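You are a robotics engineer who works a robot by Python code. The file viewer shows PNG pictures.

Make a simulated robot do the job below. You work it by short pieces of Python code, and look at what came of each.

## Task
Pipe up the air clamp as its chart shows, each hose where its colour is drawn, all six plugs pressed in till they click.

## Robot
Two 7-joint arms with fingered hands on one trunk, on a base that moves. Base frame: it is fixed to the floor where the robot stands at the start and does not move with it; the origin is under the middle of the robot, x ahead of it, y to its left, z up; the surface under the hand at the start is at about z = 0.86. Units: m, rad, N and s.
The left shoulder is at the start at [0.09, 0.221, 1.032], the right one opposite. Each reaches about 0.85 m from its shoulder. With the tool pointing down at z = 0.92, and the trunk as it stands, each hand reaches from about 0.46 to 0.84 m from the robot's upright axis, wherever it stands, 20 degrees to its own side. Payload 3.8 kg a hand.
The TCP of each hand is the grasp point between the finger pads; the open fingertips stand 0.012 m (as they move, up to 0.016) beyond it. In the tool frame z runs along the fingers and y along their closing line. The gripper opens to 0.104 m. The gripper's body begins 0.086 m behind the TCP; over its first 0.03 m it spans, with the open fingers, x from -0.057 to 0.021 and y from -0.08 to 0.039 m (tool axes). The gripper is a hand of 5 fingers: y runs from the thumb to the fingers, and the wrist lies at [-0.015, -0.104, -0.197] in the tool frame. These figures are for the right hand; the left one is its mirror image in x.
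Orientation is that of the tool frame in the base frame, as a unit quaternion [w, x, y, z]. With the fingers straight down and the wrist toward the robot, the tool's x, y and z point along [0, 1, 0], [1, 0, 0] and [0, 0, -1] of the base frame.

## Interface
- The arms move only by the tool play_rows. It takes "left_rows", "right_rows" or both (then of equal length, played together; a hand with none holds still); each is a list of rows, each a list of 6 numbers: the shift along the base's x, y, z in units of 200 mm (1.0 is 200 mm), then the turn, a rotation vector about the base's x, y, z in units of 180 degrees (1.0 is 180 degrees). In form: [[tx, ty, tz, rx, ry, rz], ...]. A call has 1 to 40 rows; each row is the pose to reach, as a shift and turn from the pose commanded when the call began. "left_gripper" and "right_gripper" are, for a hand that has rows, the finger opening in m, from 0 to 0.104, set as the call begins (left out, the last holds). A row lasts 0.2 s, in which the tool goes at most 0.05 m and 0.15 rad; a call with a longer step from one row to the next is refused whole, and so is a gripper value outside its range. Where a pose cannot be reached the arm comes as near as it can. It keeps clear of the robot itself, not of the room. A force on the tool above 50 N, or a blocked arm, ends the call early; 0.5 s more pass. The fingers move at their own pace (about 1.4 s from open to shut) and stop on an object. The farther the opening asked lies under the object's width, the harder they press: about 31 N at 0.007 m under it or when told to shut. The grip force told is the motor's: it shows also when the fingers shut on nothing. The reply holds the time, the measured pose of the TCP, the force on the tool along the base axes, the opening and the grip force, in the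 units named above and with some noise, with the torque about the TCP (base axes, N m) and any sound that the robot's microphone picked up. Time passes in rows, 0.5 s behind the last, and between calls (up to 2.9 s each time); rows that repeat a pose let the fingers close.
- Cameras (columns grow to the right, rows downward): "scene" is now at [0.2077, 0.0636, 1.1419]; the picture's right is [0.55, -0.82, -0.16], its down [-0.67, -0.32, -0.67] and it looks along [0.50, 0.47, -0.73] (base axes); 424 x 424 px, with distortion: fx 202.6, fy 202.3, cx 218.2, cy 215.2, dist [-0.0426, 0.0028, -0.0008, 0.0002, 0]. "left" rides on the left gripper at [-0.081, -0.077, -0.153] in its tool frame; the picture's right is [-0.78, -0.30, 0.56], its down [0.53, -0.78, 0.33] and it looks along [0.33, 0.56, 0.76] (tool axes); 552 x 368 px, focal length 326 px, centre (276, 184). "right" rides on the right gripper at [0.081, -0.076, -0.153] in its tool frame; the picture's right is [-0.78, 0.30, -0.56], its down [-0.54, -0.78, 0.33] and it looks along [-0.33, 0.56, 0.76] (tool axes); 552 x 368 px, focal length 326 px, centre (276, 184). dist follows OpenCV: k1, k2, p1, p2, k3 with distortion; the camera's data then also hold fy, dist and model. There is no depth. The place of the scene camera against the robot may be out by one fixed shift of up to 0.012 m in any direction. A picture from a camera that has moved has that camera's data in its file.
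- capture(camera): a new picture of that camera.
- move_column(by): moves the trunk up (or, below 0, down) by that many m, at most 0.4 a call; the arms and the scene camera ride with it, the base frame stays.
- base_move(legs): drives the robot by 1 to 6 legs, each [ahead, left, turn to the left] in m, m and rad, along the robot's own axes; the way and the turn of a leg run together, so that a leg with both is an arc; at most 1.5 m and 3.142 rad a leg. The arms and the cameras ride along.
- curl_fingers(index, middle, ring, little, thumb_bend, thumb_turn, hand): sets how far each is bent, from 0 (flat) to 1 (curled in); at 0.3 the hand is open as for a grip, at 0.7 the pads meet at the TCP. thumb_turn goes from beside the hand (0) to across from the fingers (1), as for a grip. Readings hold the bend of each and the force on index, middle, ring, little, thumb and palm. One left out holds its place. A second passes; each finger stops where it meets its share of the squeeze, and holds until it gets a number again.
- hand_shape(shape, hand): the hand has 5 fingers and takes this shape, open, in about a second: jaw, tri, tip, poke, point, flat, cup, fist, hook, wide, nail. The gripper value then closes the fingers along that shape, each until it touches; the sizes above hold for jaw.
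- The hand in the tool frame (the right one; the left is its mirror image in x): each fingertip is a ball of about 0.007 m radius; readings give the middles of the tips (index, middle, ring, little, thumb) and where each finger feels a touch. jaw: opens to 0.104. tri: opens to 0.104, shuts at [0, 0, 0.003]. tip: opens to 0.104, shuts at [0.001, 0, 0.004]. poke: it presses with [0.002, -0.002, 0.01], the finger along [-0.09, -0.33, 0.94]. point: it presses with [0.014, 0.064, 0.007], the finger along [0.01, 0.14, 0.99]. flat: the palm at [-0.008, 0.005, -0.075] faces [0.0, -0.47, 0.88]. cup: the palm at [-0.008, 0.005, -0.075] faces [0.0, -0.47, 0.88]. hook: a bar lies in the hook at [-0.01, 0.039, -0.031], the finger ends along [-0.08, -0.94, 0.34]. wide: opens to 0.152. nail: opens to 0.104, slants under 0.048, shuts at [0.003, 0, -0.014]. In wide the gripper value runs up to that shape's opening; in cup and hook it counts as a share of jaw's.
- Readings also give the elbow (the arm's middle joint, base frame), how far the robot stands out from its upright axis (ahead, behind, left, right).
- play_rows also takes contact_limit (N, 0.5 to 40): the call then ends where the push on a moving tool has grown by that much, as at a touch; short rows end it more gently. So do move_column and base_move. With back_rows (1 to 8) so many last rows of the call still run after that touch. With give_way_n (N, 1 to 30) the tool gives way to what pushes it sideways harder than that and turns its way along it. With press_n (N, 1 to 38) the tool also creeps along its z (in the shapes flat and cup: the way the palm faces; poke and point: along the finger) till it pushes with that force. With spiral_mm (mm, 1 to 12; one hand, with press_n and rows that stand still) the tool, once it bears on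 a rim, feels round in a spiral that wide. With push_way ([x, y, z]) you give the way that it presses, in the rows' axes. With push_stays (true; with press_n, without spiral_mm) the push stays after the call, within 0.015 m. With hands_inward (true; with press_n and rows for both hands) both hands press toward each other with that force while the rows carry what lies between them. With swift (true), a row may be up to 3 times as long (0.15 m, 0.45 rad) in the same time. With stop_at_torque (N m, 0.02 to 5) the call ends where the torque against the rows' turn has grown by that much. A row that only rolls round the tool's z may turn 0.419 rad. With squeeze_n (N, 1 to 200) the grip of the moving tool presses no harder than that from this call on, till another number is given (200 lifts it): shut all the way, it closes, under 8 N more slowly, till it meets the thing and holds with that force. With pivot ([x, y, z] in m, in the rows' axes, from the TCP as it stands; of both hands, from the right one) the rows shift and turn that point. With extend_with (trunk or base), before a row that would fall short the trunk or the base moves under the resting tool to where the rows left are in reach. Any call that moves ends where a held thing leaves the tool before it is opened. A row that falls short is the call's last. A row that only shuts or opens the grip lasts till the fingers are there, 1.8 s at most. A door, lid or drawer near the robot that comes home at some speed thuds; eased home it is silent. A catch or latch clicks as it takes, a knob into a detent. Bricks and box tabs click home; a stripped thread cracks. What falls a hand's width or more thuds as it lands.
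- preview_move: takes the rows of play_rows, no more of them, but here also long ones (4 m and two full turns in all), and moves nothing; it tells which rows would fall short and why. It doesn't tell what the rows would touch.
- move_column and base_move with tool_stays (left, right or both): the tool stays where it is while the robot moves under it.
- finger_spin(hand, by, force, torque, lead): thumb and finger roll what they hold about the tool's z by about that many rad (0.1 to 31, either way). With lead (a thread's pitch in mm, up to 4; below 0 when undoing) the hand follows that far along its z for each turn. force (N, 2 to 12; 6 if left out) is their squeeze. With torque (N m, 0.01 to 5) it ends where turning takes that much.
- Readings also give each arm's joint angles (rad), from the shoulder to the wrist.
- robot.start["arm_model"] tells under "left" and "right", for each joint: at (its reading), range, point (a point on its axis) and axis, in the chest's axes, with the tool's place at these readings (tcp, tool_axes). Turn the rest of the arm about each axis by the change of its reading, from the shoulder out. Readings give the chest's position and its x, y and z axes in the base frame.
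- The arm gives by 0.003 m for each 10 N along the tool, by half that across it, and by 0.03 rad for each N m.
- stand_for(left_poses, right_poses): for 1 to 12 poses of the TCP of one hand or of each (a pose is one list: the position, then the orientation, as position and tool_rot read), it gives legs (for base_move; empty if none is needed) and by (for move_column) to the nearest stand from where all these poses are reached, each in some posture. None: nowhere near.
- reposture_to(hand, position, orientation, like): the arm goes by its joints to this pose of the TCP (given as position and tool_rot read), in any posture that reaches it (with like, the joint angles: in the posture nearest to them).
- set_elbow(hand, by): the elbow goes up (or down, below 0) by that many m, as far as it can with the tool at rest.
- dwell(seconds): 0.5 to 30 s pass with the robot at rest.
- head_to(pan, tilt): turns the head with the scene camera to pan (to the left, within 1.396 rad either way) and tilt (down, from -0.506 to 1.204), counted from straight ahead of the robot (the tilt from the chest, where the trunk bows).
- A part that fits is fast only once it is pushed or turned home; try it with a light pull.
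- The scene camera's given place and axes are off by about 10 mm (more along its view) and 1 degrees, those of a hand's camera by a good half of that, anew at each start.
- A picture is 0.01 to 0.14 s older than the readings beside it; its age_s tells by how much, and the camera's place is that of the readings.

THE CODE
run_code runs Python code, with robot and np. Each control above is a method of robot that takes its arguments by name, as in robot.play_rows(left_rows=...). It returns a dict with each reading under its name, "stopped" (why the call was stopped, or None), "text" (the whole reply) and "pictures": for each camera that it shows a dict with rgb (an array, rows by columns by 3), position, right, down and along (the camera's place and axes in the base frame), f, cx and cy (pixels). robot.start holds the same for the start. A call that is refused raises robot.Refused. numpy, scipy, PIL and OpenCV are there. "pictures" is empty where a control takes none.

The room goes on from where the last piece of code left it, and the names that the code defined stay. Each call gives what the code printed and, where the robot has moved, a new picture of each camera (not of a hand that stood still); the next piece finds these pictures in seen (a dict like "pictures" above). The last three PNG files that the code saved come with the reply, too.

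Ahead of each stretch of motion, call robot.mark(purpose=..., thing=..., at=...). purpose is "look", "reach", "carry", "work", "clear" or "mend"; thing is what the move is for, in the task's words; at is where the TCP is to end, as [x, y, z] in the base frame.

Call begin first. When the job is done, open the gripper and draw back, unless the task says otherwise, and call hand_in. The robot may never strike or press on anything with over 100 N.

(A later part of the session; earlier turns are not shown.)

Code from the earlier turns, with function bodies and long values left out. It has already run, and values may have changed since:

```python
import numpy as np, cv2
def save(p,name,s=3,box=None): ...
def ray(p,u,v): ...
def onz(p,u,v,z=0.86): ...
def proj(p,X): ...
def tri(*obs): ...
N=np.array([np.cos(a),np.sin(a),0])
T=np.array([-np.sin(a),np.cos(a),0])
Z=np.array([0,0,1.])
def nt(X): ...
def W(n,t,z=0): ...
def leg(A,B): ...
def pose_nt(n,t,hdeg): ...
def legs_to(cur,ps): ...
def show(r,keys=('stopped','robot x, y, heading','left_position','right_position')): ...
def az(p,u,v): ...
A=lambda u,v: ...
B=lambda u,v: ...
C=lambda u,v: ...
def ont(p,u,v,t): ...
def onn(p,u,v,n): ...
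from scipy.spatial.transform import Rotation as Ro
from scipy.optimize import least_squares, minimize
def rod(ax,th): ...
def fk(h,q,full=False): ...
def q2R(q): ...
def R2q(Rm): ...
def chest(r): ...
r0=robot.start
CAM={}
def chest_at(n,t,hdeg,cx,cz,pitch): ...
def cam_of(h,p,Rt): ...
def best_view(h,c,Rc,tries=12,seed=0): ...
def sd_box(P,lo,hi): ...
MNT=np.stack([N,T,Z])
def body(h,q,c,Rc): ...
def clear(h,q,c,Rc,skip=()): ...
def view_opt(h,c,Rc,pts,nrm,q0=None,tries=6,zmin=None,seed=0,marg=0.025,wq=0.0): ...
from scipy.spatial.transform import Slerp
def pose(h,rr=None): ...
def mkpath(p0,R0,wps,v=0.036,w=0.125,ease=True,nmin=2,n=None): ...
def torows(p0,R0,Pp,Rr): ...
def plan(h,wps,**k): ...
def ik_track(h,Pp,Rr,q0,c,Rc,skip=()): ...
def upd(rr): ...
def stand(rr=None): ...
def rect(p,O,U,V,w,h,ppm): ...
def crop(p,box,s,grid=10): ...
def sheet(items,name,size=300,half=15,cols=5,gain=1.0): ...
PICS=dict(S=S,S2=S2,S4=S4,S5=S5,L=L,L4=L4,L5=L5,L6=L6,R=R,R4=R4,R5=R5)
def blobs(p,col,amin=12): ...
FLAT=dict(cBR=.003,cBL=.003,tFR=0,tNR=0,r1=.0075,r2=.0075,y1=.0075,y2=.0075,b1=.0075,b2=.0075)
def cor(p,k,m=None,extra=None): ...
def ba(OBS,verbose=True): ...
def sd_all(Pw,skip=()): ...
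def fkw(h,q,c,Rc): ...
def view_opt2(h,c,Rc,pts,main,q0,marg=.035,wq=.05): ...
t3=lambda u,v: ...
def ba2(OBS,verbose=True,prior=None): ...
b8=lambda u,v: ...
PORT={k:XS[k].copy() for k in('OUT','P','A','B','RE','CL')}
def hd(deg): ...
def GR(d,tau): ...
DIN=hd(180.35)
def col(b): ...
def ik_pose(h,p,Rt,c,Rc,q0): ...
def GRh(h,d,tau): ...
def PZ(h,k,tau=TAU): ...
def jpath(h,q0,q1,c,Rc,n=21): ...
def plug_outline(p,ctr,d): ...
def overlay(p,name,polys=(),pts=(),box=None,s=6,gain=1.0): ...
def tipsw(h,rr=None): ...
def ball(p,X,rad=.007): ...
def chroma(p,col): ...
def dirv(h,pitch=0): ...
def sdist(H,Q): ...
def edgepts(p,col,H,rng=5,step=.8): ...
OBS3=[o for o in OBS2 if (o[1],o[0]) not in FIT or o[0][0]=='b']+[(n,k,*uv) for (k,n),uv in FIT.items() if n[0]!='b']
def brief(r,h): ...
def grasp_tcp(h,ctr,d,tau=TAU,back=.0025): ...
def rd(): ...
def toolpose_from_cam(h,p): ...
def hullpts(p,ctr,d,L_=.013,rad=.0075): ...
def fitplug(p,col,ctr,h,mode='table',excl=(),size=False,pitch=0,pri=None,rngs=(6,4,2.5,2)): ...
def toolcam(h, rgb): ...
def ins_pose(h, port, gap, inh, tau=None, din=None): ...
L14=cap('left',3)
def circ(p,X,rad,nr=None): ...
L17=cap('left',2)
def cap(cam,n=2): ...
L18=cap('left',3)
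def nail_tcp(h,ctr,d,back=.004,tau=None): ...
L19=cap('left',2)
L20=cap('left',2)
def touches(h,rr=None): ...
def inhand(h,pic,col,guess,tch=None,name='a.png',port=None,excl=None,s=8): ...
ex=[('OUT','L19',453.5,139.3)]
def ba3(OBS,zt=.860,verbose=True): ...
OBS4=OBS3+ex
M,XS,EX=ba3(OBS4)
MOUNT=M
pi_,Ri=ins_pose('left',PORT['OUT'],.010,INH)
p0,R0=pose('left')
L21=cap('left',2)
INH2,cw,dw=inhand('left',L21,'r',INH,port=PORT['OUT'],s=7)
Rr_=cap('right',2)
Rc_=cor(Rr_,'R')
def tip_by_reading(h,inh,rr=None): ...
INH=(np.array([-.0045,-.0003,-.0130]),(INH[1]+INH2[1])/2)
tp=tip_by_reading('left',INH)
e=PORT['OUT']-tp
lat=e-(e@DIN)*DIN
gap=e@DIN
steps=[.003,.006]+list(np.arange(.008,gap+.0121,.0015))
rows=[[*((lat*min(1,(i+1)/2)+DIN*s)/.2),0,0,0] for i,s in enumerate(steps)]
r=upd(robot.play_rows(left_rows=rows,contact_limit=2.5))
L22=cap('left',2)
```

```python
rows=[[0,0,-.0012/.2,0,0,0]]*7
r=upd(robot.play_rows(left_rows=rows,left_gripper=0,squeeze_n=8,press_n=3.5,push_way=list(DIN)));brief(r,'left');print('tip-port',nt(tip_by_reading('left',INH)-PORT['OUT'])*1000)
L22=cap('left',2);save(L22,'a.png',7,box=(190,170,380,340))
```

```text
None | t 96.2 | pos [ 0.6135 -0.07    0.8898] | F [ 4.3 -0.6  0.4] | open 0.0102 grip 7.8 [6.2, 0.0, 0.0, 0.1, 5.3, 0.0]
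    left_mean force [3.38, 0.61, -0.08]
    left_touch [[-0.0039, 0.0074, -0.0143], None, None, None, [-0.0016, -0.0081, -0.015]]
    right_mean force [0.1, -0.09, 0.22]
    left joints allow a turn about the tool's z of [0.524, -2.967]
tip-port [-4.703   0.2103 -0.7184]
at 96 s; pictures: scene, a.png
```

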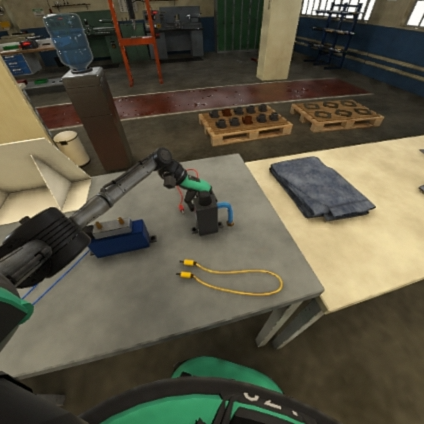

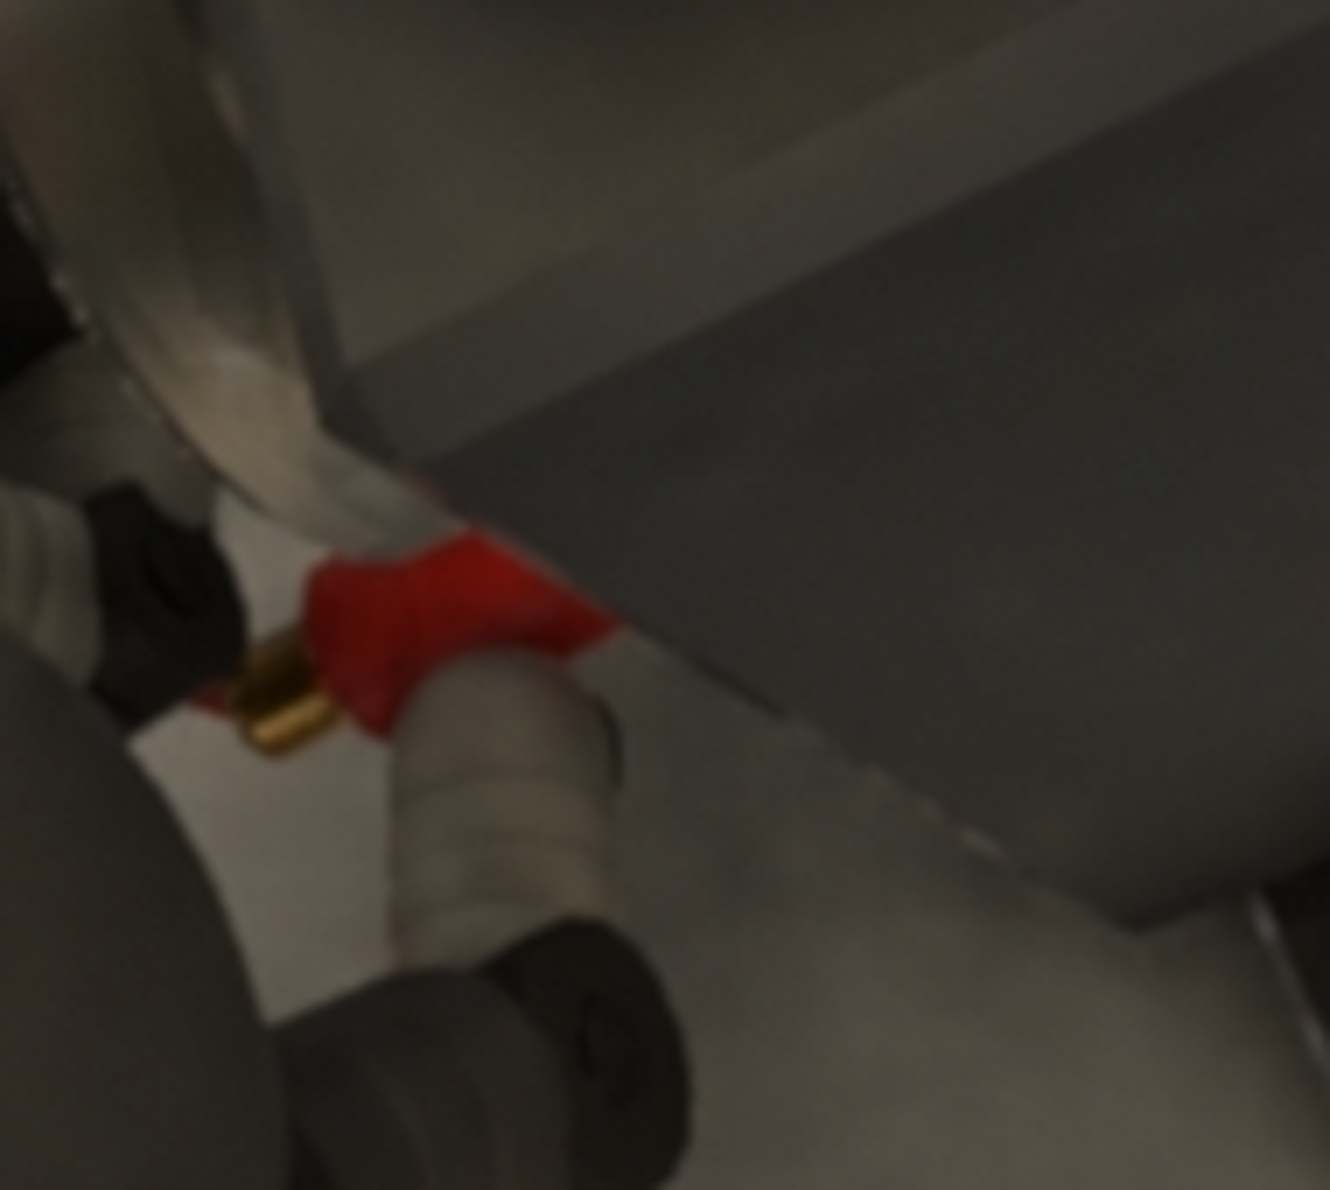

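```python
rows=[[0,0,.0005/.2,0,0,0]]*7
r=upd(robot.play_rows(left_rows=rows,left_gripper=0,squeeze_n=16,press_n=8,push_way=list(DIN)));brief(r,'left');print('tip-port',nt(tip_by_reading('left',INH)-PORT['OUT'])*1000,r['left_fingertips'])
L23=cap('left',2);save(L23,'a.png',7,box=(190,170,380,340))
Rr_=cap('right',2);save(Rr_,'b.png',8,box=(0,130,120,260))
```

```text
None | t 97.8 | pos [ 0.6092 -0.0711  0.89  ] | F [ 4.  -1.9 -0.9] | open 0.0087 grip 15.9 [15.8, 0.1, 0.0, 0.0, 14.1, 0.1]
    left_mean force [4.19, 0.7, -0.27]
    left_touch [[-0.0041, 0.0071, -0.0142], None, None, None, [-0.0018, -0.0081, -0.0154]]
    right_mean force [-0.09, 0.08, 0.05]
    left joints allow a turn about the tool's z of [0.524, -2.967]
tip-port [-8.9798 -0.9075 -0.5184] [[-0.0035, 0.011, -0.0142], [0.0097, -0.0018, -0.058], [0.0255, -0.004, -0.0654], [0.0374, -0.0053, -0.0705], [-0.0018, -0.0127, -0.0162]]
at 98 s; pictures: scene, left, a.png, b.png
```

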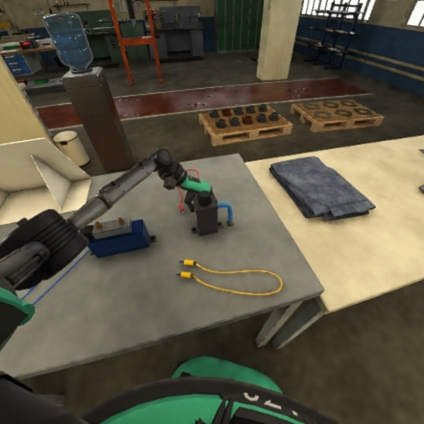

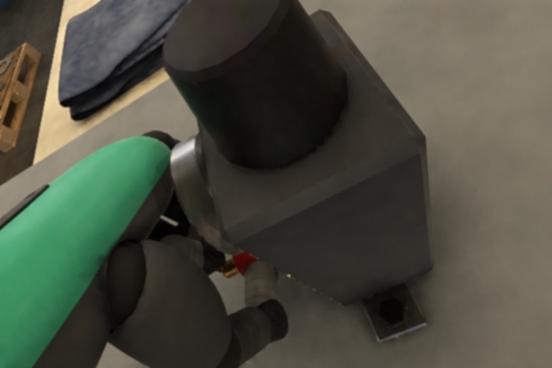

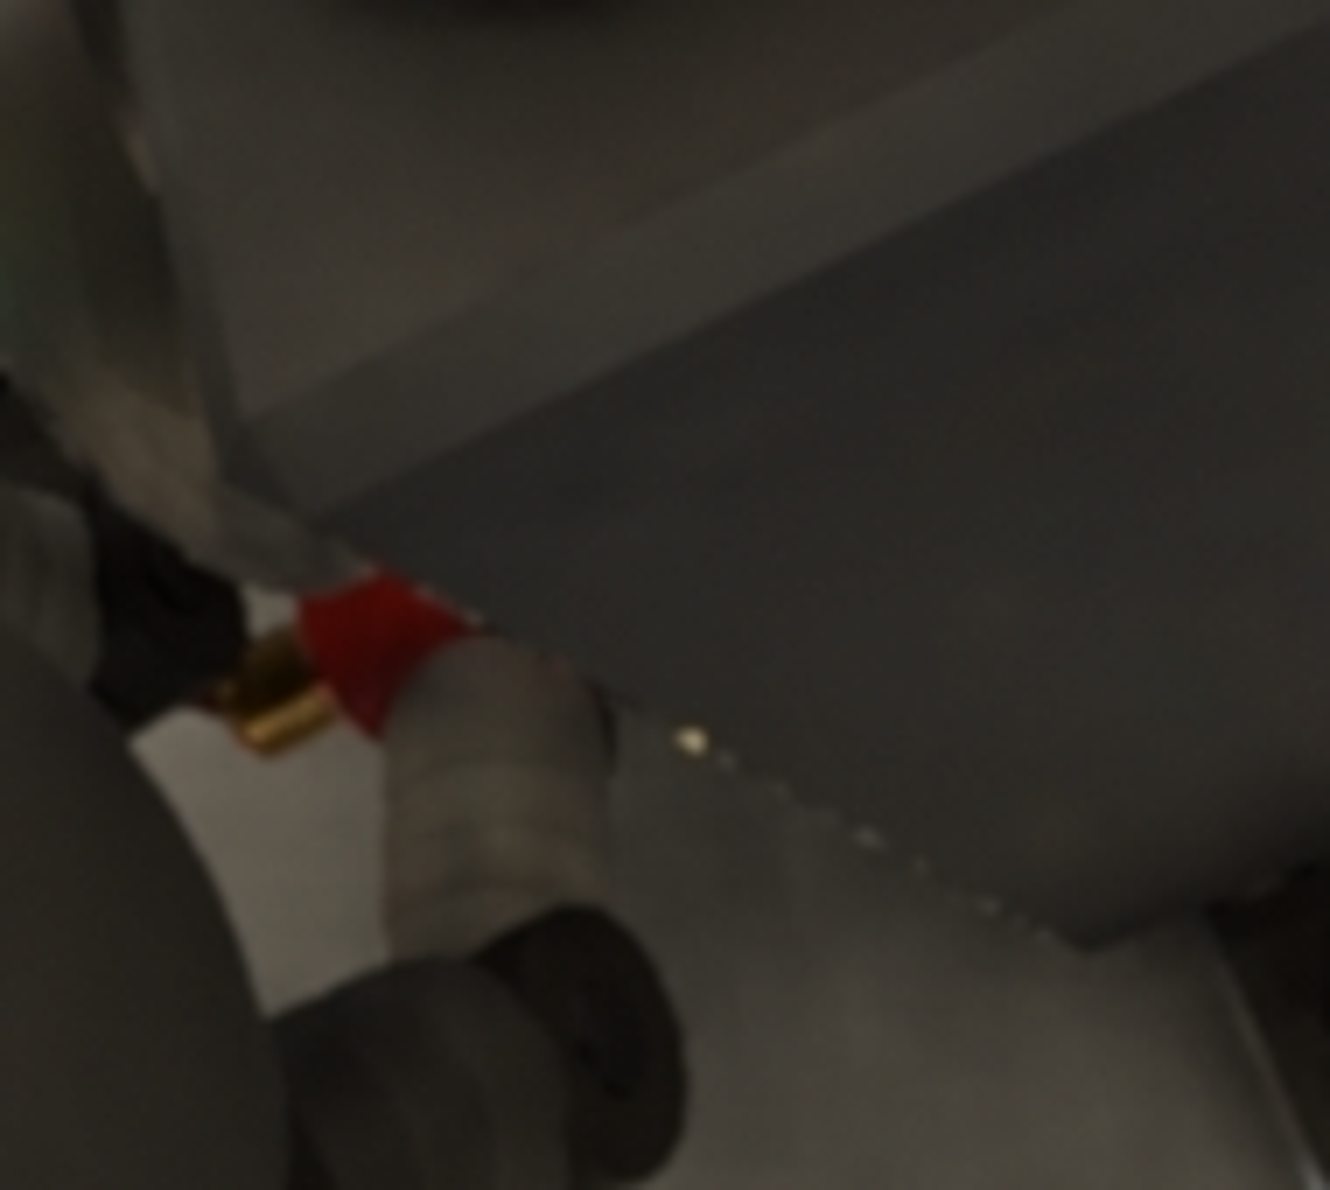

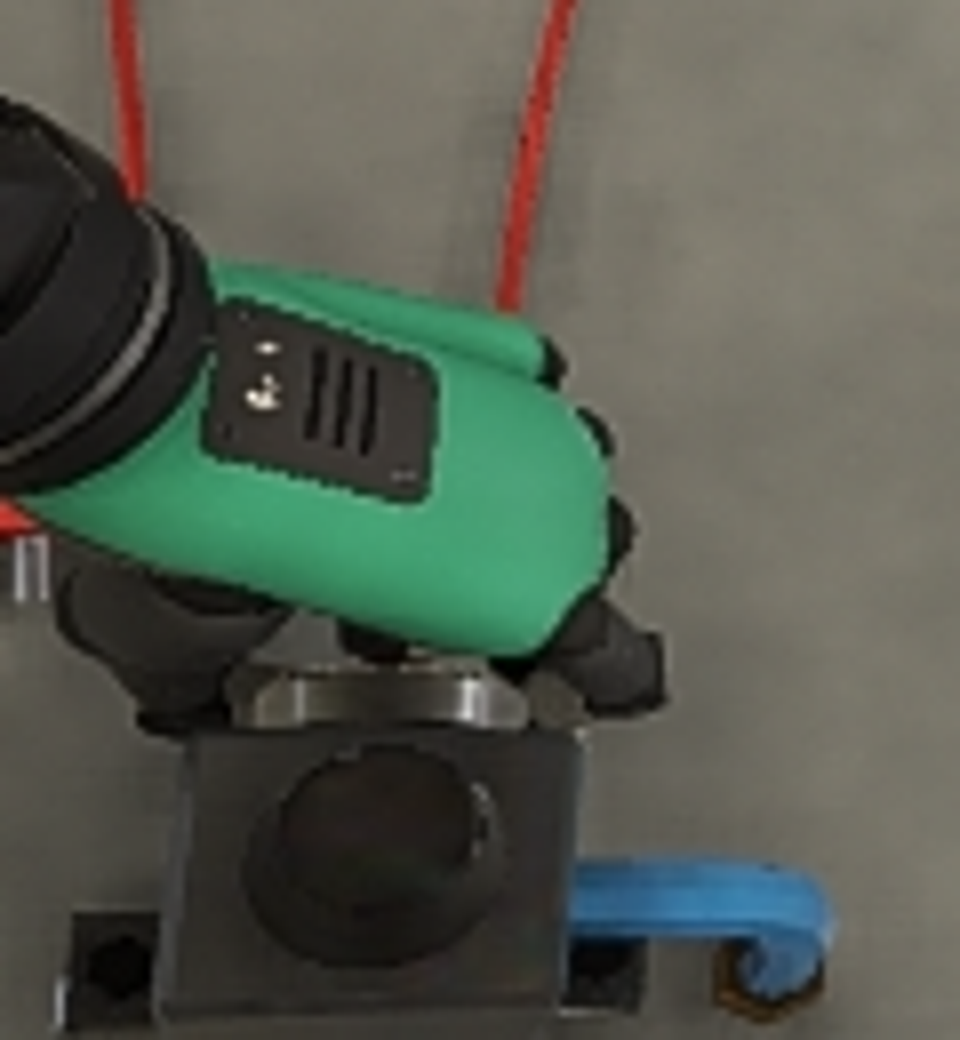

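```python
rows=[[0]*6]*8
r=upd(robot.play_rows(left_rows=rows,press_n=12,push_way=list(DIN)));brief(r,'left');print('tip-port',nt(tip_by_reading('left',INH)-PORT['OUT'])*1000,r['left_fingertips']);print(r['left_torque'])
print([l for l in r['text'].split('\n') if 'sound' in l or 'click' in l or 'hear' in l])
Rr_=cap('right',2);save(Rr_,'b.png',8,box=(0,130,120,260))
```

```text
None | t 99.6 | pos [ 0.6057 -0.0721  0.89  ] | F [11.4 -1.9  0.3] | open 0.0088 grip 15.9 [16.2, 0.0, 0.0, 0.0, 13.5, 0.0]
    left_mean force [8.59, 1.65, -0.29]
    left_touch [[-0.0029, 0.0072, -0.014], None, None, None, [-0.0008, -0.0068, -0.0161]]
    right_mean force [0.14, -0.03, 0.12]
    left joints allow a turn about the tool's z of [0.524, -2.967]
tip-port [-12.5479  -1.9506  -0.5194] [[-0.0035, 0.011, -0.0142], [0.0097, -0.0018, -0.058], [0.0255, -0.004, -0.0654], [0.0374, -0.0053, -0.0705], [-0.0012, -0.0137, -0.0161]]
[-0.04, 0.17, 0.06]
[]
at 100 s; pictures: scene, left, b.png
```

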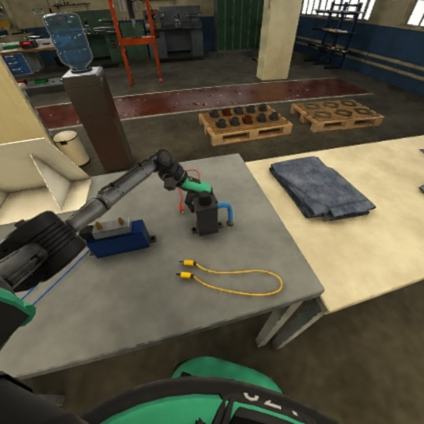

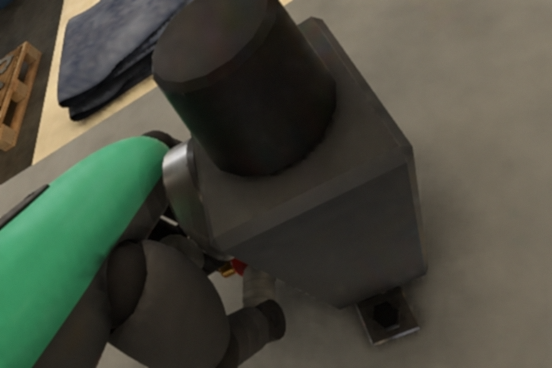

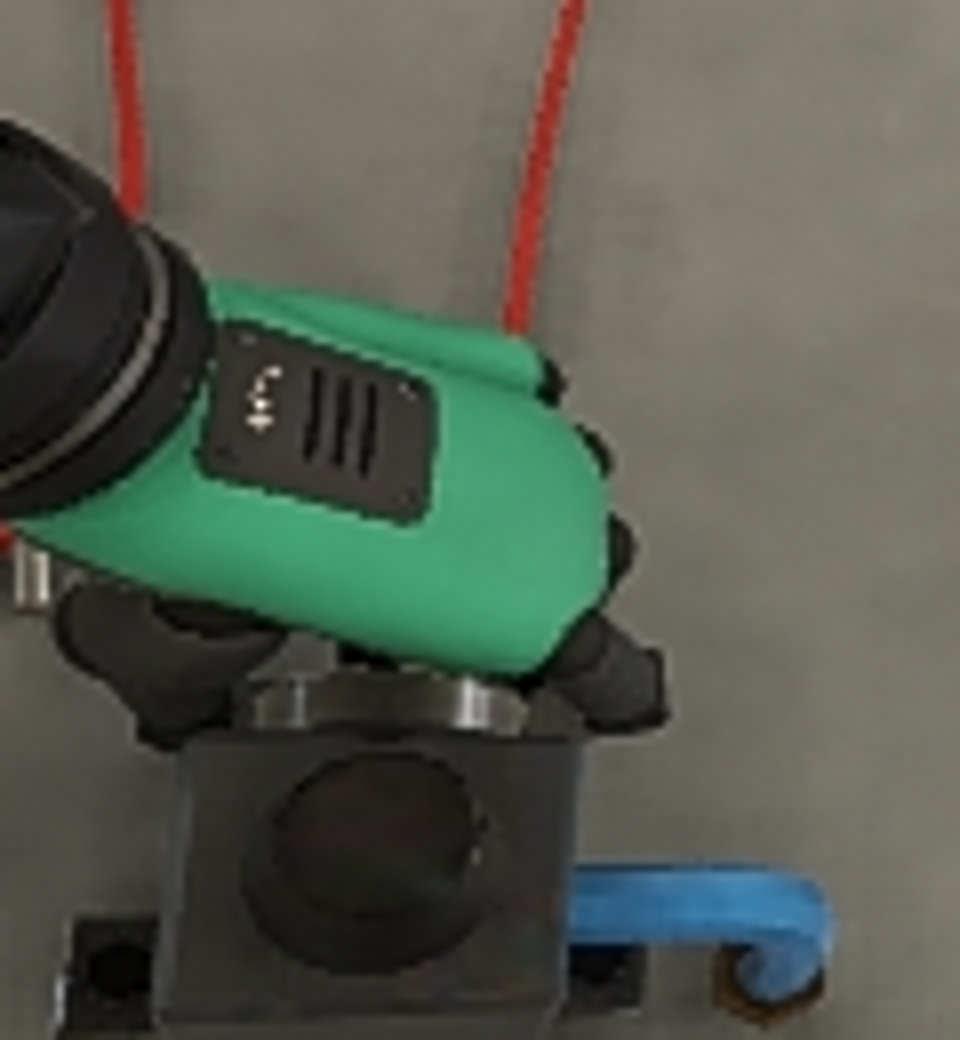

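```python
def snd(r): print('SOUND:',[l for l in r['text'].split('\n') if any(w in l.lower() for w in('sound','click','hear','thud','microphone'))])
rows=[[*((.0007*T)/.2),0,0,0]]*8
r=upd(robot.play_rows(left_rows=rows,left_gripper=0,squeeze_n=24,press_n=20,push_way=list(DIN)));brief(r,'left');print('tip-port',nt(tip_by_reading('left',INH)-PORT['OUT'])*1000,r['left_fingertips']);print(r['left_torque']);snd(r)
L23=cap('left',2);save(L23,'a.png',7,box=(190,170,380,340))
```

```text
None | t 101.4 | pos [ 0.6006 -0.0712  0.89  ] | F [20.1 -4.5 -1.8] | open 0.0085 grip 24.2 [23.2, 0.0, 0.0, 0.0, 19.1, 7.2]
    left_mean force [16.28, 2.51, -1.38]
    left_touch [[-0.0027, 0.0082, -0.0142], None, None, None, [-0.0015, -0.0064, -0.0167]]
    right_mean force [0.08, -0.08, 0.11]
    left joints allow a turn about the tool's z of [0.698, -3.142]
    heard snap
tip-port [-17.4184  -1.3913  -0.1179] [[-0.0035, 0.011, -0.0142], [0.0097, -0.0018, -0.058], [0.0255, -0.004, -0.0654], [0.0374, -0.0053, -0.0705], [-0.0007, -0.0118, -0.0159]]
[-0.17, 0.77, 0.19]
SOUND: ['heard: snap']
at 101 s; pictures: scene, left, a.png
```

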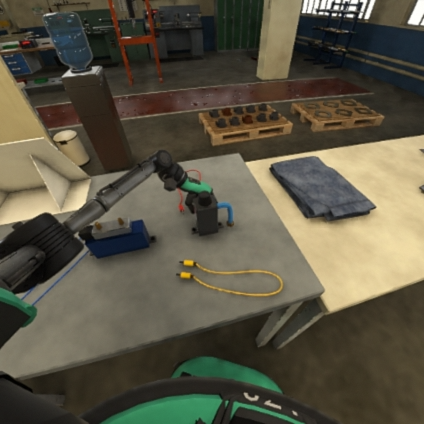

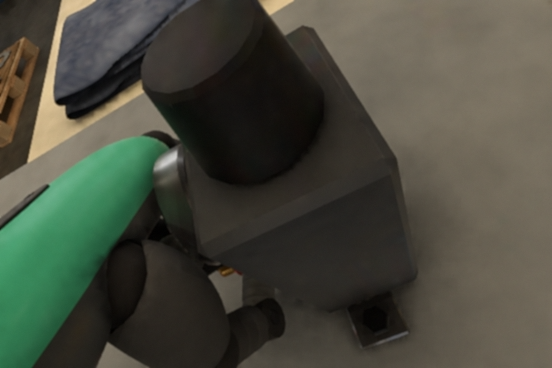

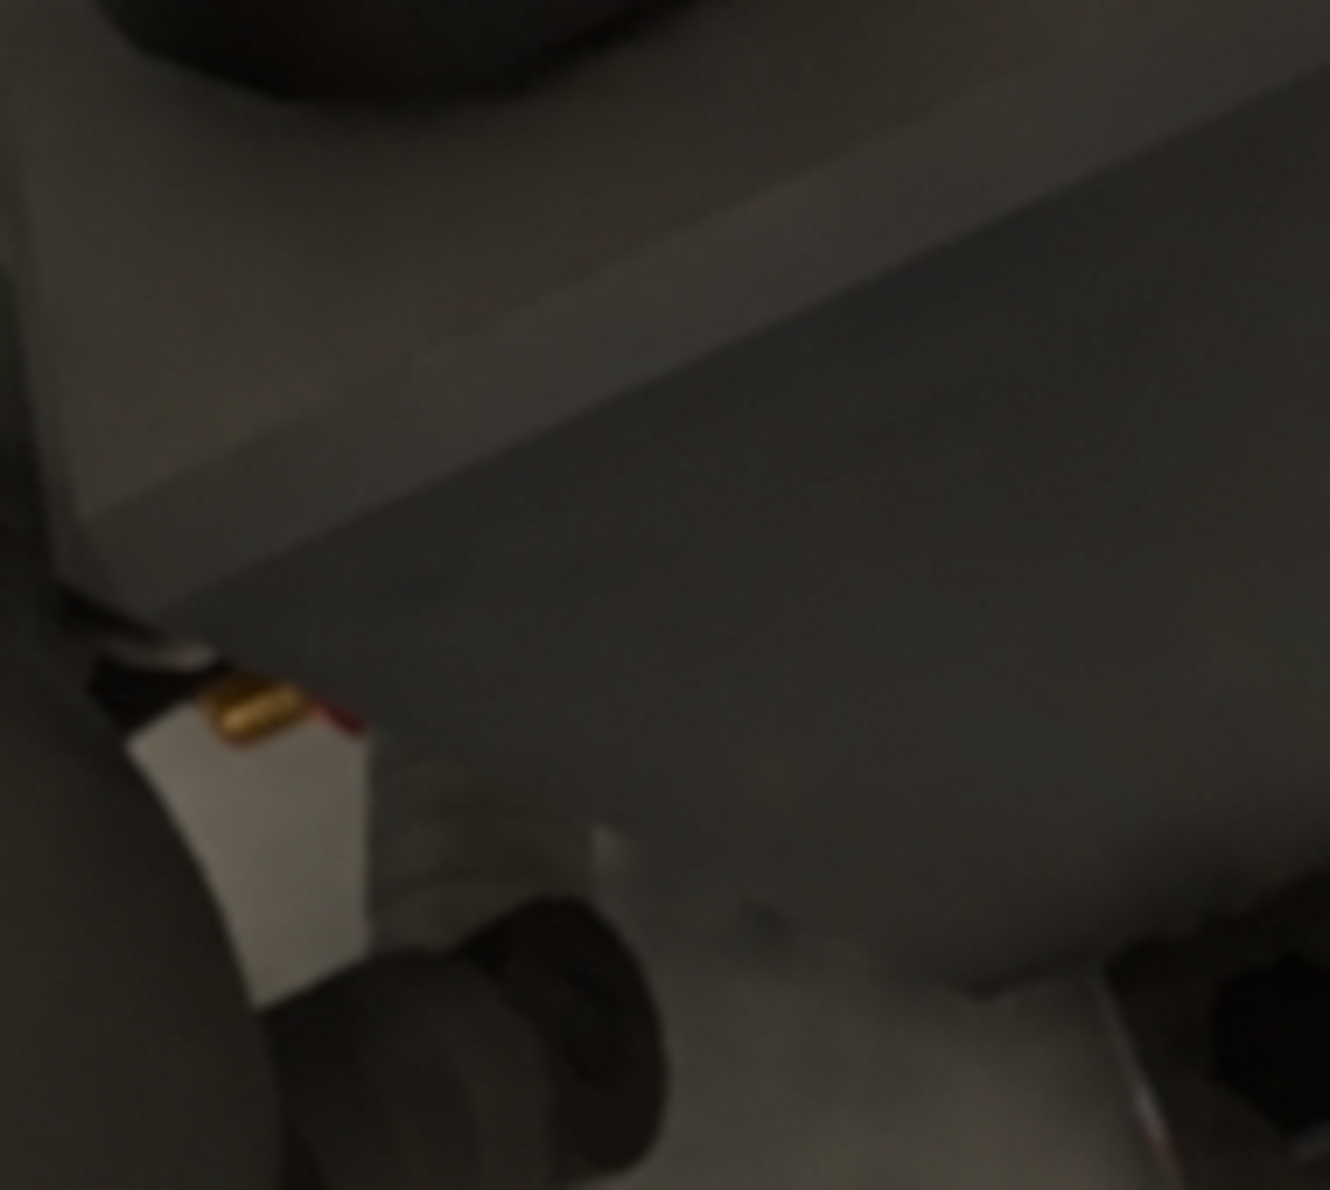

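```python
rows=[[*((-DIN*.006)/.2),0,0,0]]*8
r=upd(robot.play_rows(left_rows=rows,press_n=6,push_way=list(-DIN)));brief(r,'left');print('tip-port',nt(tip_by_reading('left',INH)-PORT['OUT'])*1000);snd(r)
```

```text
None | t 103.2 | pos [ 0.6042 -0.0706  0.889 ] | F [-5.1 -2.7  0.2] | open 0.0083 grip 23.7 [23.6, 0.1, 0.0, 0.0, 21.6, 0.4]
    left_mean force [-7.0, -4.0, -0.36]
    left_touch [[-0.003, 0.0068, -0.014], None, None, None, [-0.0032, -0.0077, -0.0155]]
    right_mean force [-0.05, -0.08, -0.06]
    left joints allow a turn about the tool's z of [0.524, -2.967]
tip-port [-14.0617  -0.2324  -1.4868]
SOUND: []
at 103 s; pictures: scene, right, left
```

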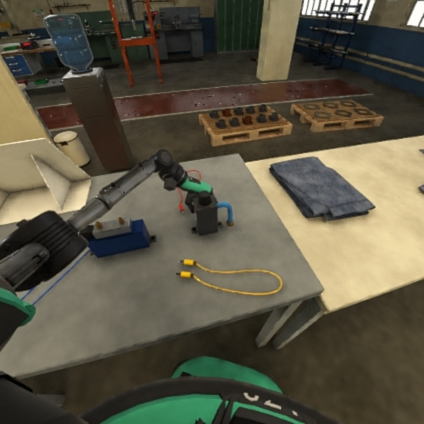

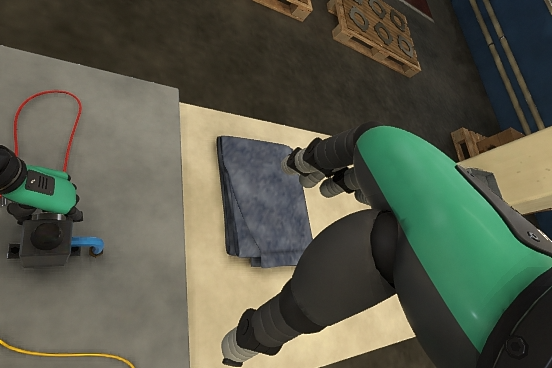

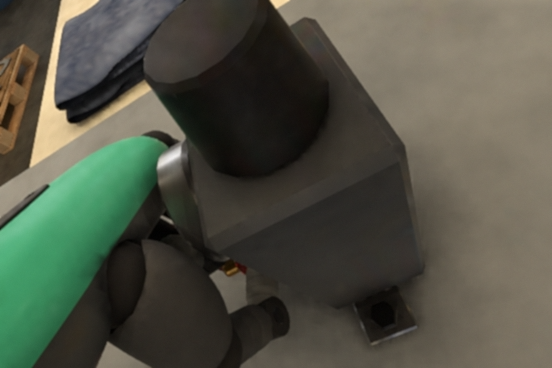

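```python
Rc_=cor(Rr_,'R');tp=onz(Rc_,4.0,204.8,.8675);print(nt(tp))
c1=tp-.027*hd(186)
robot.mark(purpose="clear",thing="red hose plug in OUT",at=list(pose('left')[0]+.02*N+.03*Z))
r=upd(robot.play_rows(left_rows=[[*((DIN*.001)/.2),0,0,0]]*3,left_gripper=.024));brief(r,'left')
p0,R0=pose('left')
TAU=15
pg,Rg=nail_tcp('left',c1,hd(186));ph=pg+.03*Z
rows,Pp,Rr=plan('left',[(p0+.012*N+.02*Z,R0),(p0+.04*N+.03*Z+.035*T,R0),(ph,Rg)],v=.02)
print(robot.preview_move(left_rows=plan('left',[(pg-.002*Z,Rg)])[0])['text'])
robot.mark(purpose="reach",thing="second red hose plug",at=list(pg))
r=upd(robot.play_rows(left_rows=rows));brief(r,'left')
L24=cap('left',2);save(L24,'a.png',3)
Rr_=cap('right',2);save(Rr_,'b.png',8,box=(0,130,120,260))
```

```text
[ 0.6475 -0.0051  0.8675]
None | t 105.7 | pos [ 0.6052 -0.0692  0.8892] | F [-0.3  0.2  0.1] | open 0.0243 grip 0.1 [0.1, 0.1, 0.1, 0.0, 0.0, 0.0]
    left_mean force [0.64, 0.15, -0.09]
    right_mean force [-0.1, -0.12, 0.1]
    left joints allow a turn about the tool's z of [0.524, -2.967]
left hand would fall short: row 5 (row 5: the arm is stretched; short by 0.009 m and 0.017 rad; the last pose is in reach with the trunk moved by -0.1 m; with extend_with the robot looks for a place from which the rows are in reach)
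left fingertips at the last pose, as now bent (base frame): [[0.635, 0.246, 0.867], [0.641, 0.276, 0.897], [0.655, 0.287, 0.9], [0.665, 0.294, 0.904], [0.617, 0.28, 0.868]]
None | t 107.9 | pos [ 0.6767 -0.0034  0.8845] | F [0.4 0.2 0. ] | open 0.0247 grip 0.1 [0.0, 0.0, 0.1, 0.1, 0.1, 0.1]
    left joints allow a turn about the tool's z of [0.0, -2.618]
at 108 s; pictures: scene, left, a.png, b.png
```

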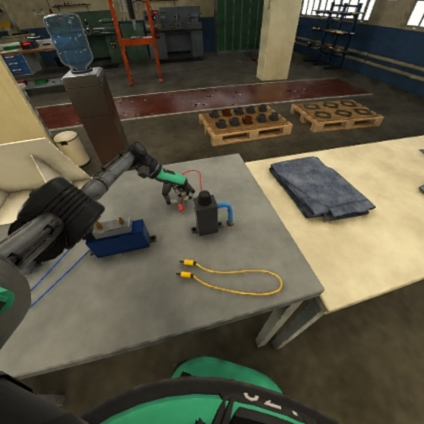

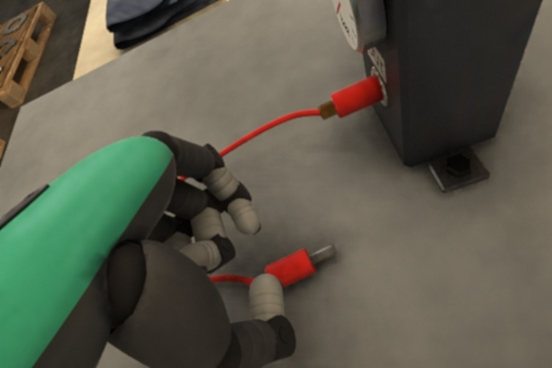

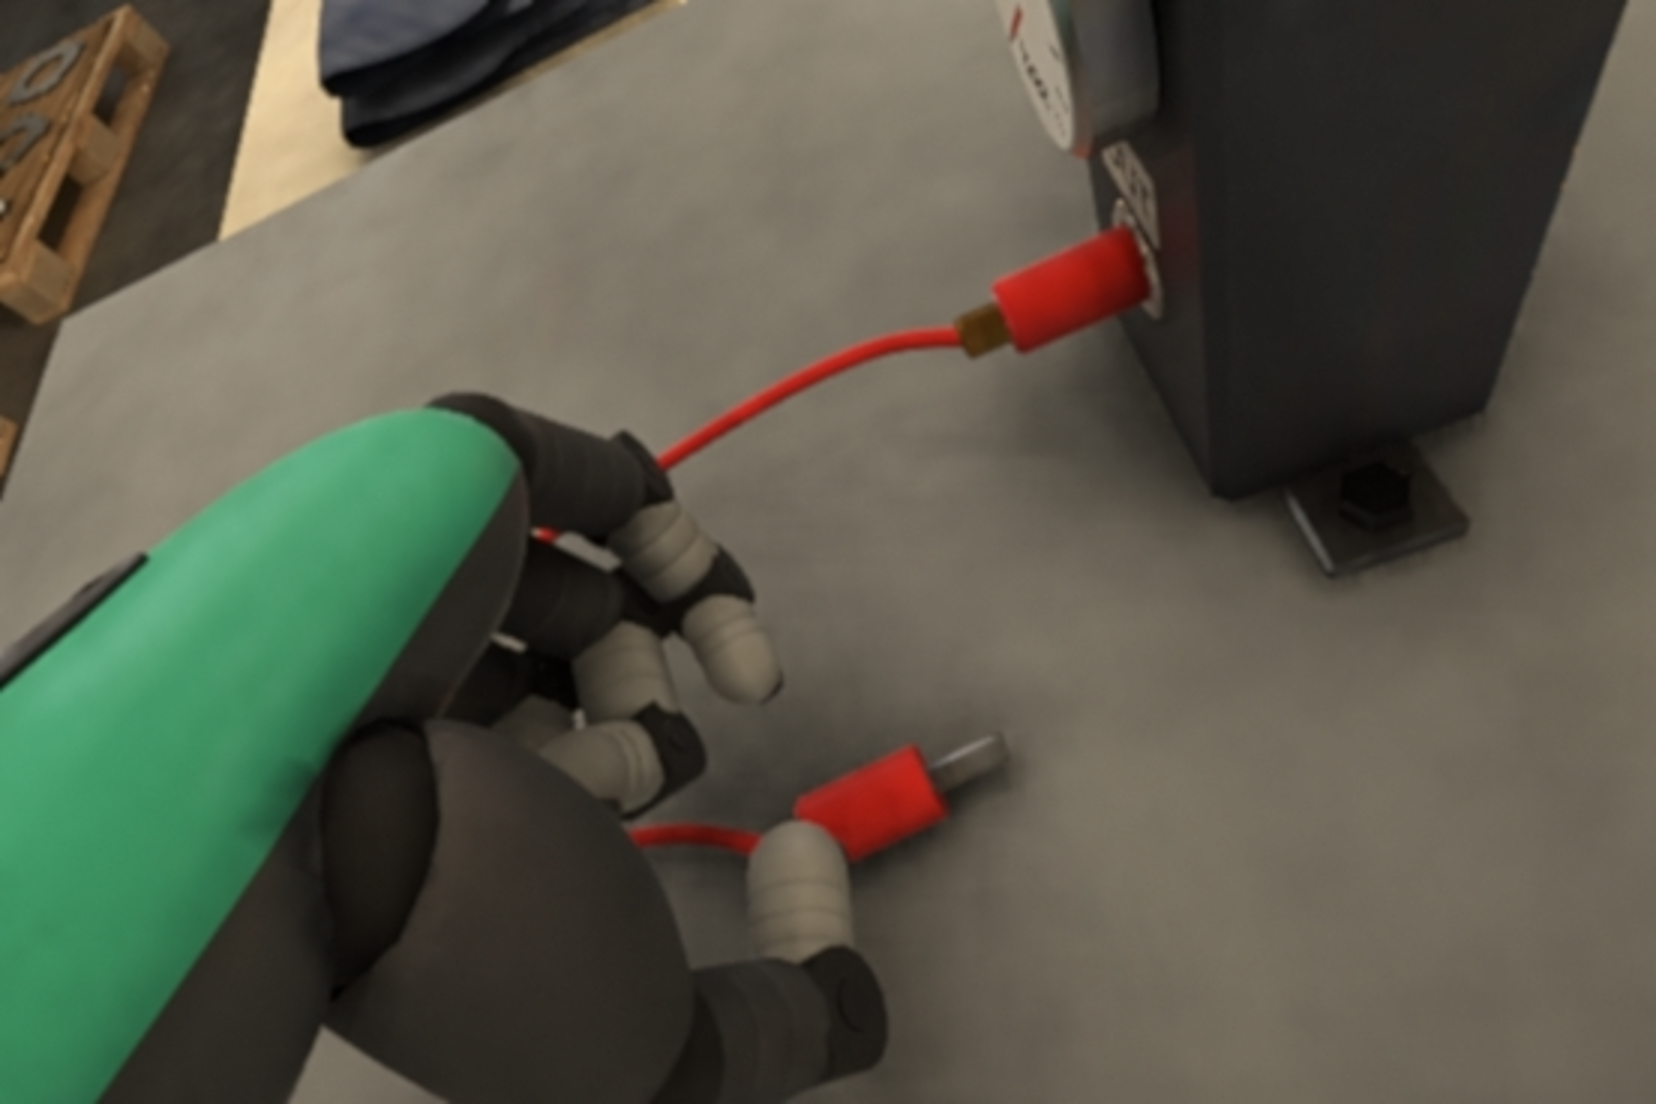

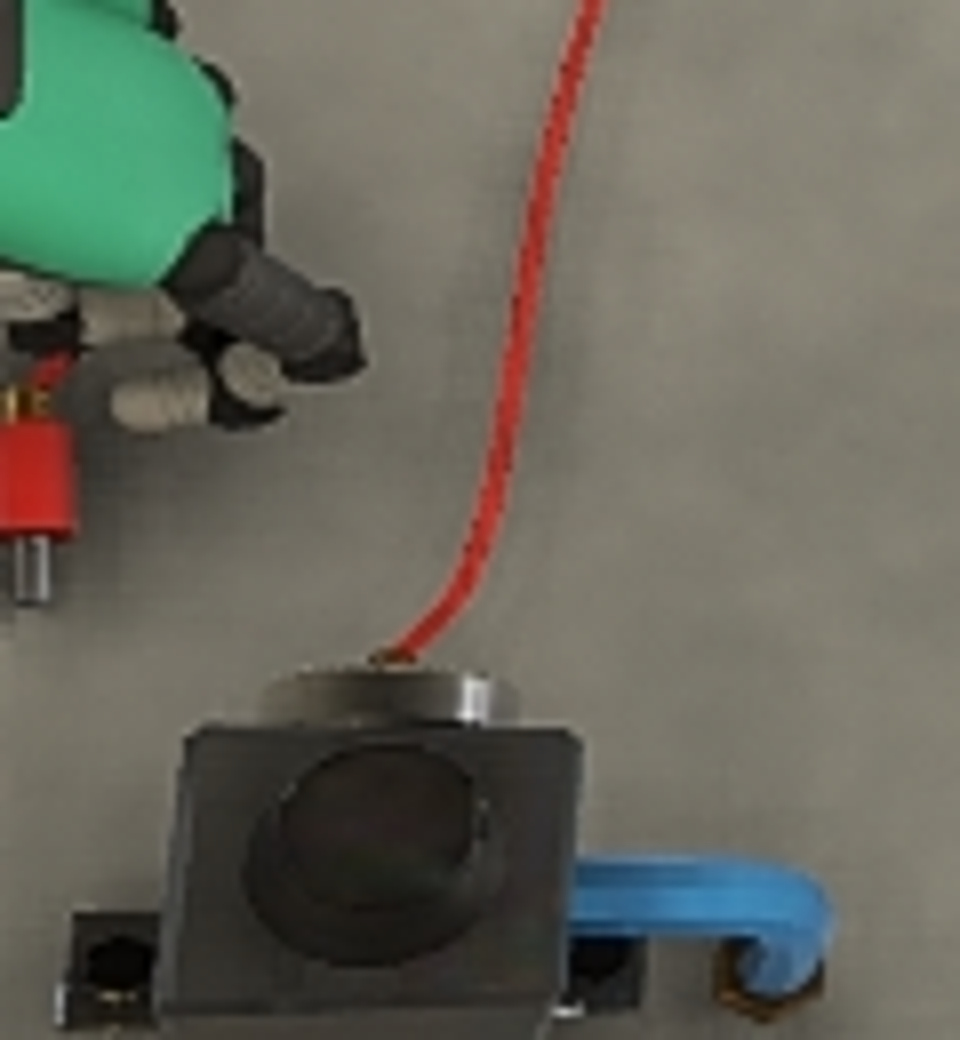

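```python
Lc=cor(L24,'L');f=fitplug(Lc,'r',c1,186,excl=[np.array([266,291,19])]);print(nt(f['ctr']),f['h'],f['rms'])
fo=fitplug(Lc,'r',PORT['OUT']-DIN*.013,180,excl=[]);print('seated',nt(fo['ctr']),fo['h'],fo['rms'])
for tau in (10,8,6):
    pg,Rg=nail_tcp('left',f['ctr'],f['d'],tau=tau,back=.005)
    print(tau,robot.preview_move(left_rows=plan('left',[(pg-.003*Z,Rg)])[0])['text'][:200])
```

```text
[0.6704 0.0014 0.8675] 187.9274664555436 0.11991029184196905
seated [ 0.6026 -0.0683  0.9045] 182.10372147630318 0.3062980054708769
10 every row is in reach
left fingertips at the last pose, as now bent (base frame): [[0.631, 0.25, 0.864], [0.633, 0.278, 0.896], [0.646, 0.29, 0.9], [0.656, 0.297, 0.905], [0.611, 0.283, 0.865]]
8 every row is in reach
left fingertips at the last pose, as now bent (base frame): [[0.631, 0.25, 0.864], [0.633, 0.278, 0.897], [0.645, 0.289, 0.901], [0.655, 0.296, 0.907], [0.611, 0.283, 0.865]]
6 every row is in reach
left fingertips at the last pose, as now bent (base frame): [[0.631, 0.25, 0.864], [0.632, 0.277, 0.897], [0.644, 0.288, 0.902], [0.654, 0.295, 0.908], [0.611, 0.283, 0.865]]
at 108 s; pictures: scene
```

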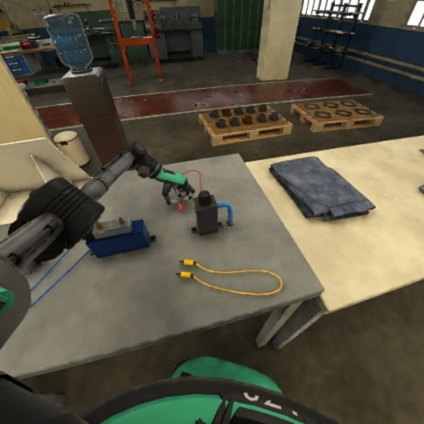

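```python
def go(h,wps,grip=None,**k):
    extra={x:k.pop(x) for x in list(k) if x in('contact_limit','squeeze_n','extend_with')}
    rows,Pp,Rr=plan(h,wps,**k);kw={h+'_rows':rows,**extra}
    if grip is not None: kw[h+'_gripper']=grip
    rr=upd(robot.play_rows(**kw));brief(rr,h);return rr
def rows_(h,rows,grip=None,**k):
    kw={h+'_rows':[[*(np.array(x[:3])/.2),0,0,0] for x in rows],**k}
    if grip is not None: kw[h+'_gripper']=grip
    rr=upd(robot.play_rows(**kw));brief(rr,h);return rr
def brief(r,h):
    print(r['stopped'],'| t',r['clock'],'| pos',nt(r[h+'_position']),'| F',(MNT@np.array(r[h+'_contact_force'])).round(1),'| open',r[h+'_opening'],'grip',r[h+'_grasp_force'],r[h+'_finger forces'])
    for k in r:
        if k not in r0 and k not in('pictures',) and 'joints allow' not in k and not k.startswith('stopped in') and not k.startswith(('right' if h=='left' else 'left')+'_'): print('   ',k,r[k])
def pick(h,ctr,d,tau,back=.005):
    pg,Rg=nail_tcp(h,ctr,d,tau=tau,back=back);pg[2]=.8555
    go(h,[(pg,Rg)],v=.012,w=.06)
    p0,R0=pose(h);e=pg-p0;e[2]=-.002
    rr=rows_(h,[e*[.5,.5,1]]*4,press_n=3,push_way=[0,0,-1])
    return rr
def close_lift(h,lift=.024):
    rr=rows_(h,[np.zeros(3)]*5,grip=0,squeeze_n=5,press_n=3,push_way=[0,0,-1])
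    if rr[h+'_opening']>.006 and rr[h+'_grasp_force']>2:
        rr=rows_(h,[Z*z for z in(.004,.012,.02,lift)])
    return rr
TAU=9
r=pick('left',f['ctr'],f['d'],9)
ff=r['left_finger forces']
if ff[0]+ff[4]>1.2:
    r=close_lift('left')
    L25=cap('left',2);pT,RT=toolpose_from_cam('left',L25)
    INH,cw,dw=inhand('left',L25,'r',(np.array([-.006,0,-.0135]),RT.T@f['d']))
```

```text
None | t 109.4 | pos [0.6755 0.0034 0.8547] | F [ 0.5 -0.9 -0.3] | open 0.0247 grip 0.0 [0.0, 0.0, 0.1, 0.1, 0.0, 0.0]
None | t 110.4 | pos [0.6759 0.0005 0.8532] | F [-0.6 -0.3  4.1] | open 0.0246 grip 0.1 [1.7, 0.1, 0.0, 0.1, 1.9, 0.0]
    left_mean force [-0.51, 0.31, 3.07]
    left_touch [[-0.0009, 0.019, -0.007], None, None, None, [0.0026, -0.0217, -0.0079]]
None | t 111.9 | pos [0.6757 0.0006 0.853 ] | F [0.5 0.2 1.6] | open 0.011 grip 5.0 [7.2, 0.1, 0.1, 0.0, 5.0, 0.0]
    left_mean force [0.05, 0.1, 2.22]
    left_touch [[-0.0025, 0.0088, -0.0117], None, None, None, [-0.0028, -0.0075, -0.0161]]
None | t 113.2 | pos [0.6758 0.0021 0.874 ] | F [ 0.2 -0.1 -0.3] | open 0.0104 grip 3.2 [2.5, 0.0, 0.1, 0.1, 2.6, 0.0]
    left_touch [[-0.0028, 0.0068, -0.0127], None, None, None, [-0.0036, -0.0086, -0.0148]]
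plug [0.6708 0.0023 0.886 ] head 188.1 pitch 1.9 rms 0.12 tool [-0.0062 -0.0006 -0.011 ] [-0.9924  0.0049  0.1232]
at 113 s; pictures: scene, left, a.png
```

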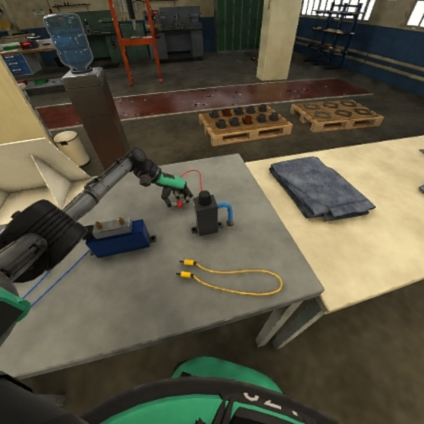

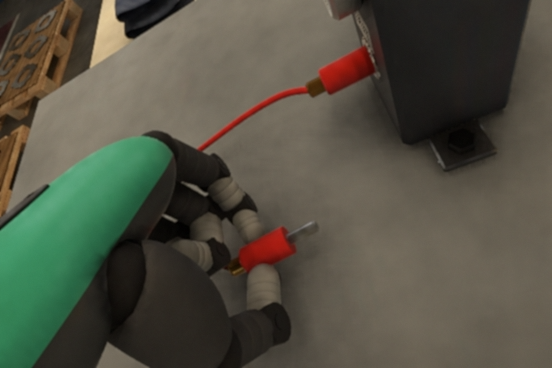

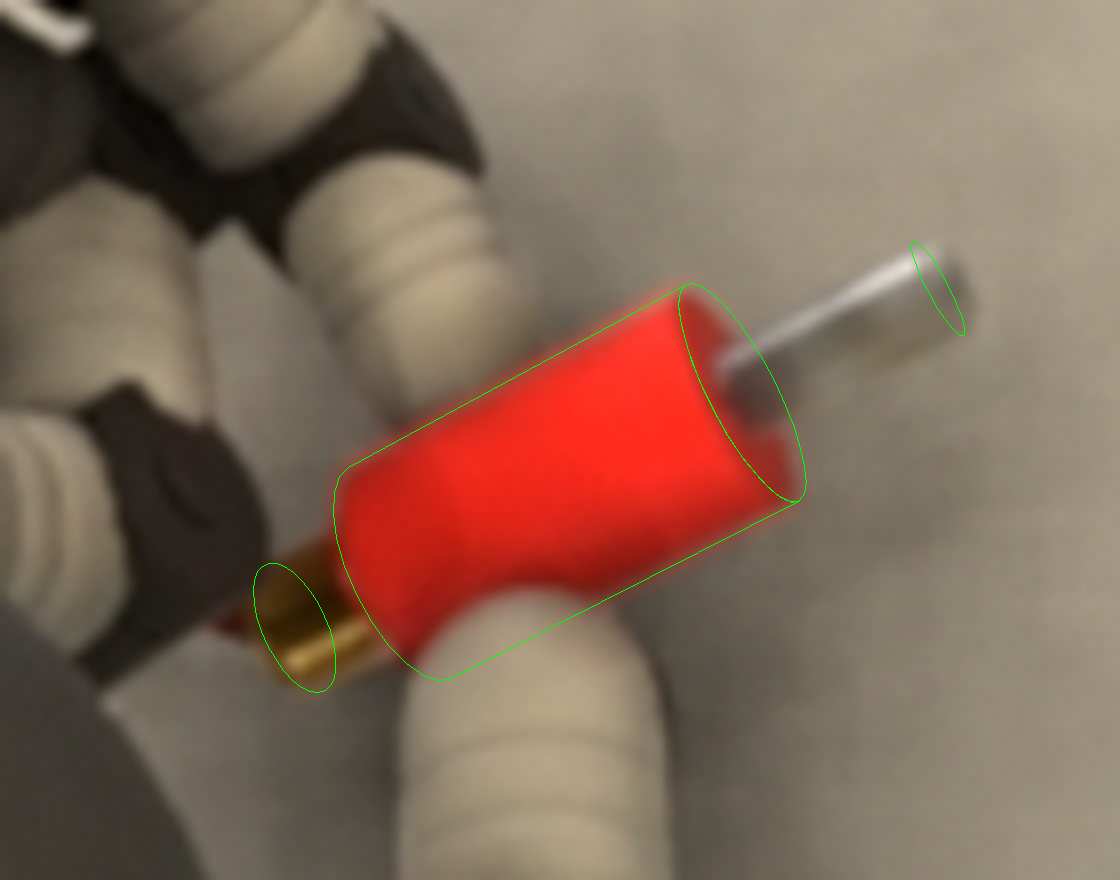

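```python
def fixdepth(h,inh,tch=None,w=.75):
    ti,tt=tch if tch is not None else touches(h);m=(ti+tt)/2;c,d=inh
    zt=m[2]+d[2]*((c-m)@d);cam=CAM[h][0]+CAM[h][1]@MOUNT[h[0].upper()][:3];ry=c-cam
    return c+ry*w*(zt-c[2])/ry[2],d
INH=fixdepth('left',INH);print(INH)
pi_,Ri=ins_pose('left',PORT['P'],.042,INH);p0,R0=pose('left')
rows,Pp,Rr=plan('left',[(p0+.05*T+.014*Z,Slerp([0,1],Ro.from_matrix([R0,Ri]))(.4).as_matrix()),(pi_,Ri)],v=.02,w=.06)
c,Rc=chest(r);tr=ik_track('left',Pp,Rr,r['left_joint angles'],c,Rc,skip=('table',));print(np.array([o[2] for o in tr]))
robot.mark(purpose="carry",thing="red hose plug to valve P",at=list(pi_))
r=upd(robot.play_rows(left_rows=rows,left_gripper=0,squeeze_n=8));brief(r,'left');print(nt(pi_))
L26=cap('left',2)
INH2,cw,dw=inhand('left',L26,'r',INH,port=PORT['P'],s=6)
Lc=cor(L26,'L');up=proj(Lc,PORT['P'])[0]
overlay(Lc,'b.png',[circ(Lc,PORT[k],rad) for k in 'PA' for rad in(.0118,.0033)],box=(up[0]-40,up[1]-45,up[0]+90,min(up[1]+170,368)),s=6,gain=2.0)
```

```text
(array([-0.0072, -0.0015, -0.0128]), array([-0.9924,  0.0049,  0.1232]))
[0.058  0.0513 0.0468 0.0437 0.0435 0.0433 0.0428 0.0419 0.0412 0.0408]
None | t 115.7 | pos [0.661  0.148  0.8934] | F [ 0.  -0.8 -0.6] | open 0.0102 grip 3.7 [3.0, 0.0, 0.0, 0.1, 3.1, 0.0]
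    left_touch [[-0.0025, 0.0068, -0.0129], None, None, None, [-0.0031, -0.0087, -0.0147]]
[0.6622 0.1475 0.8909]
plug [0.6571 0.1484 0.9037] head 180.3 pitch 0.3 rms 0.15 tool [-0.0056  0.     -0.0101] [-0.9922  0.0011  0.1247]
tip-port mm [42.5 -0.3 -0.6]
at 116 s; pictures: scene, left, a.png, b.png
```

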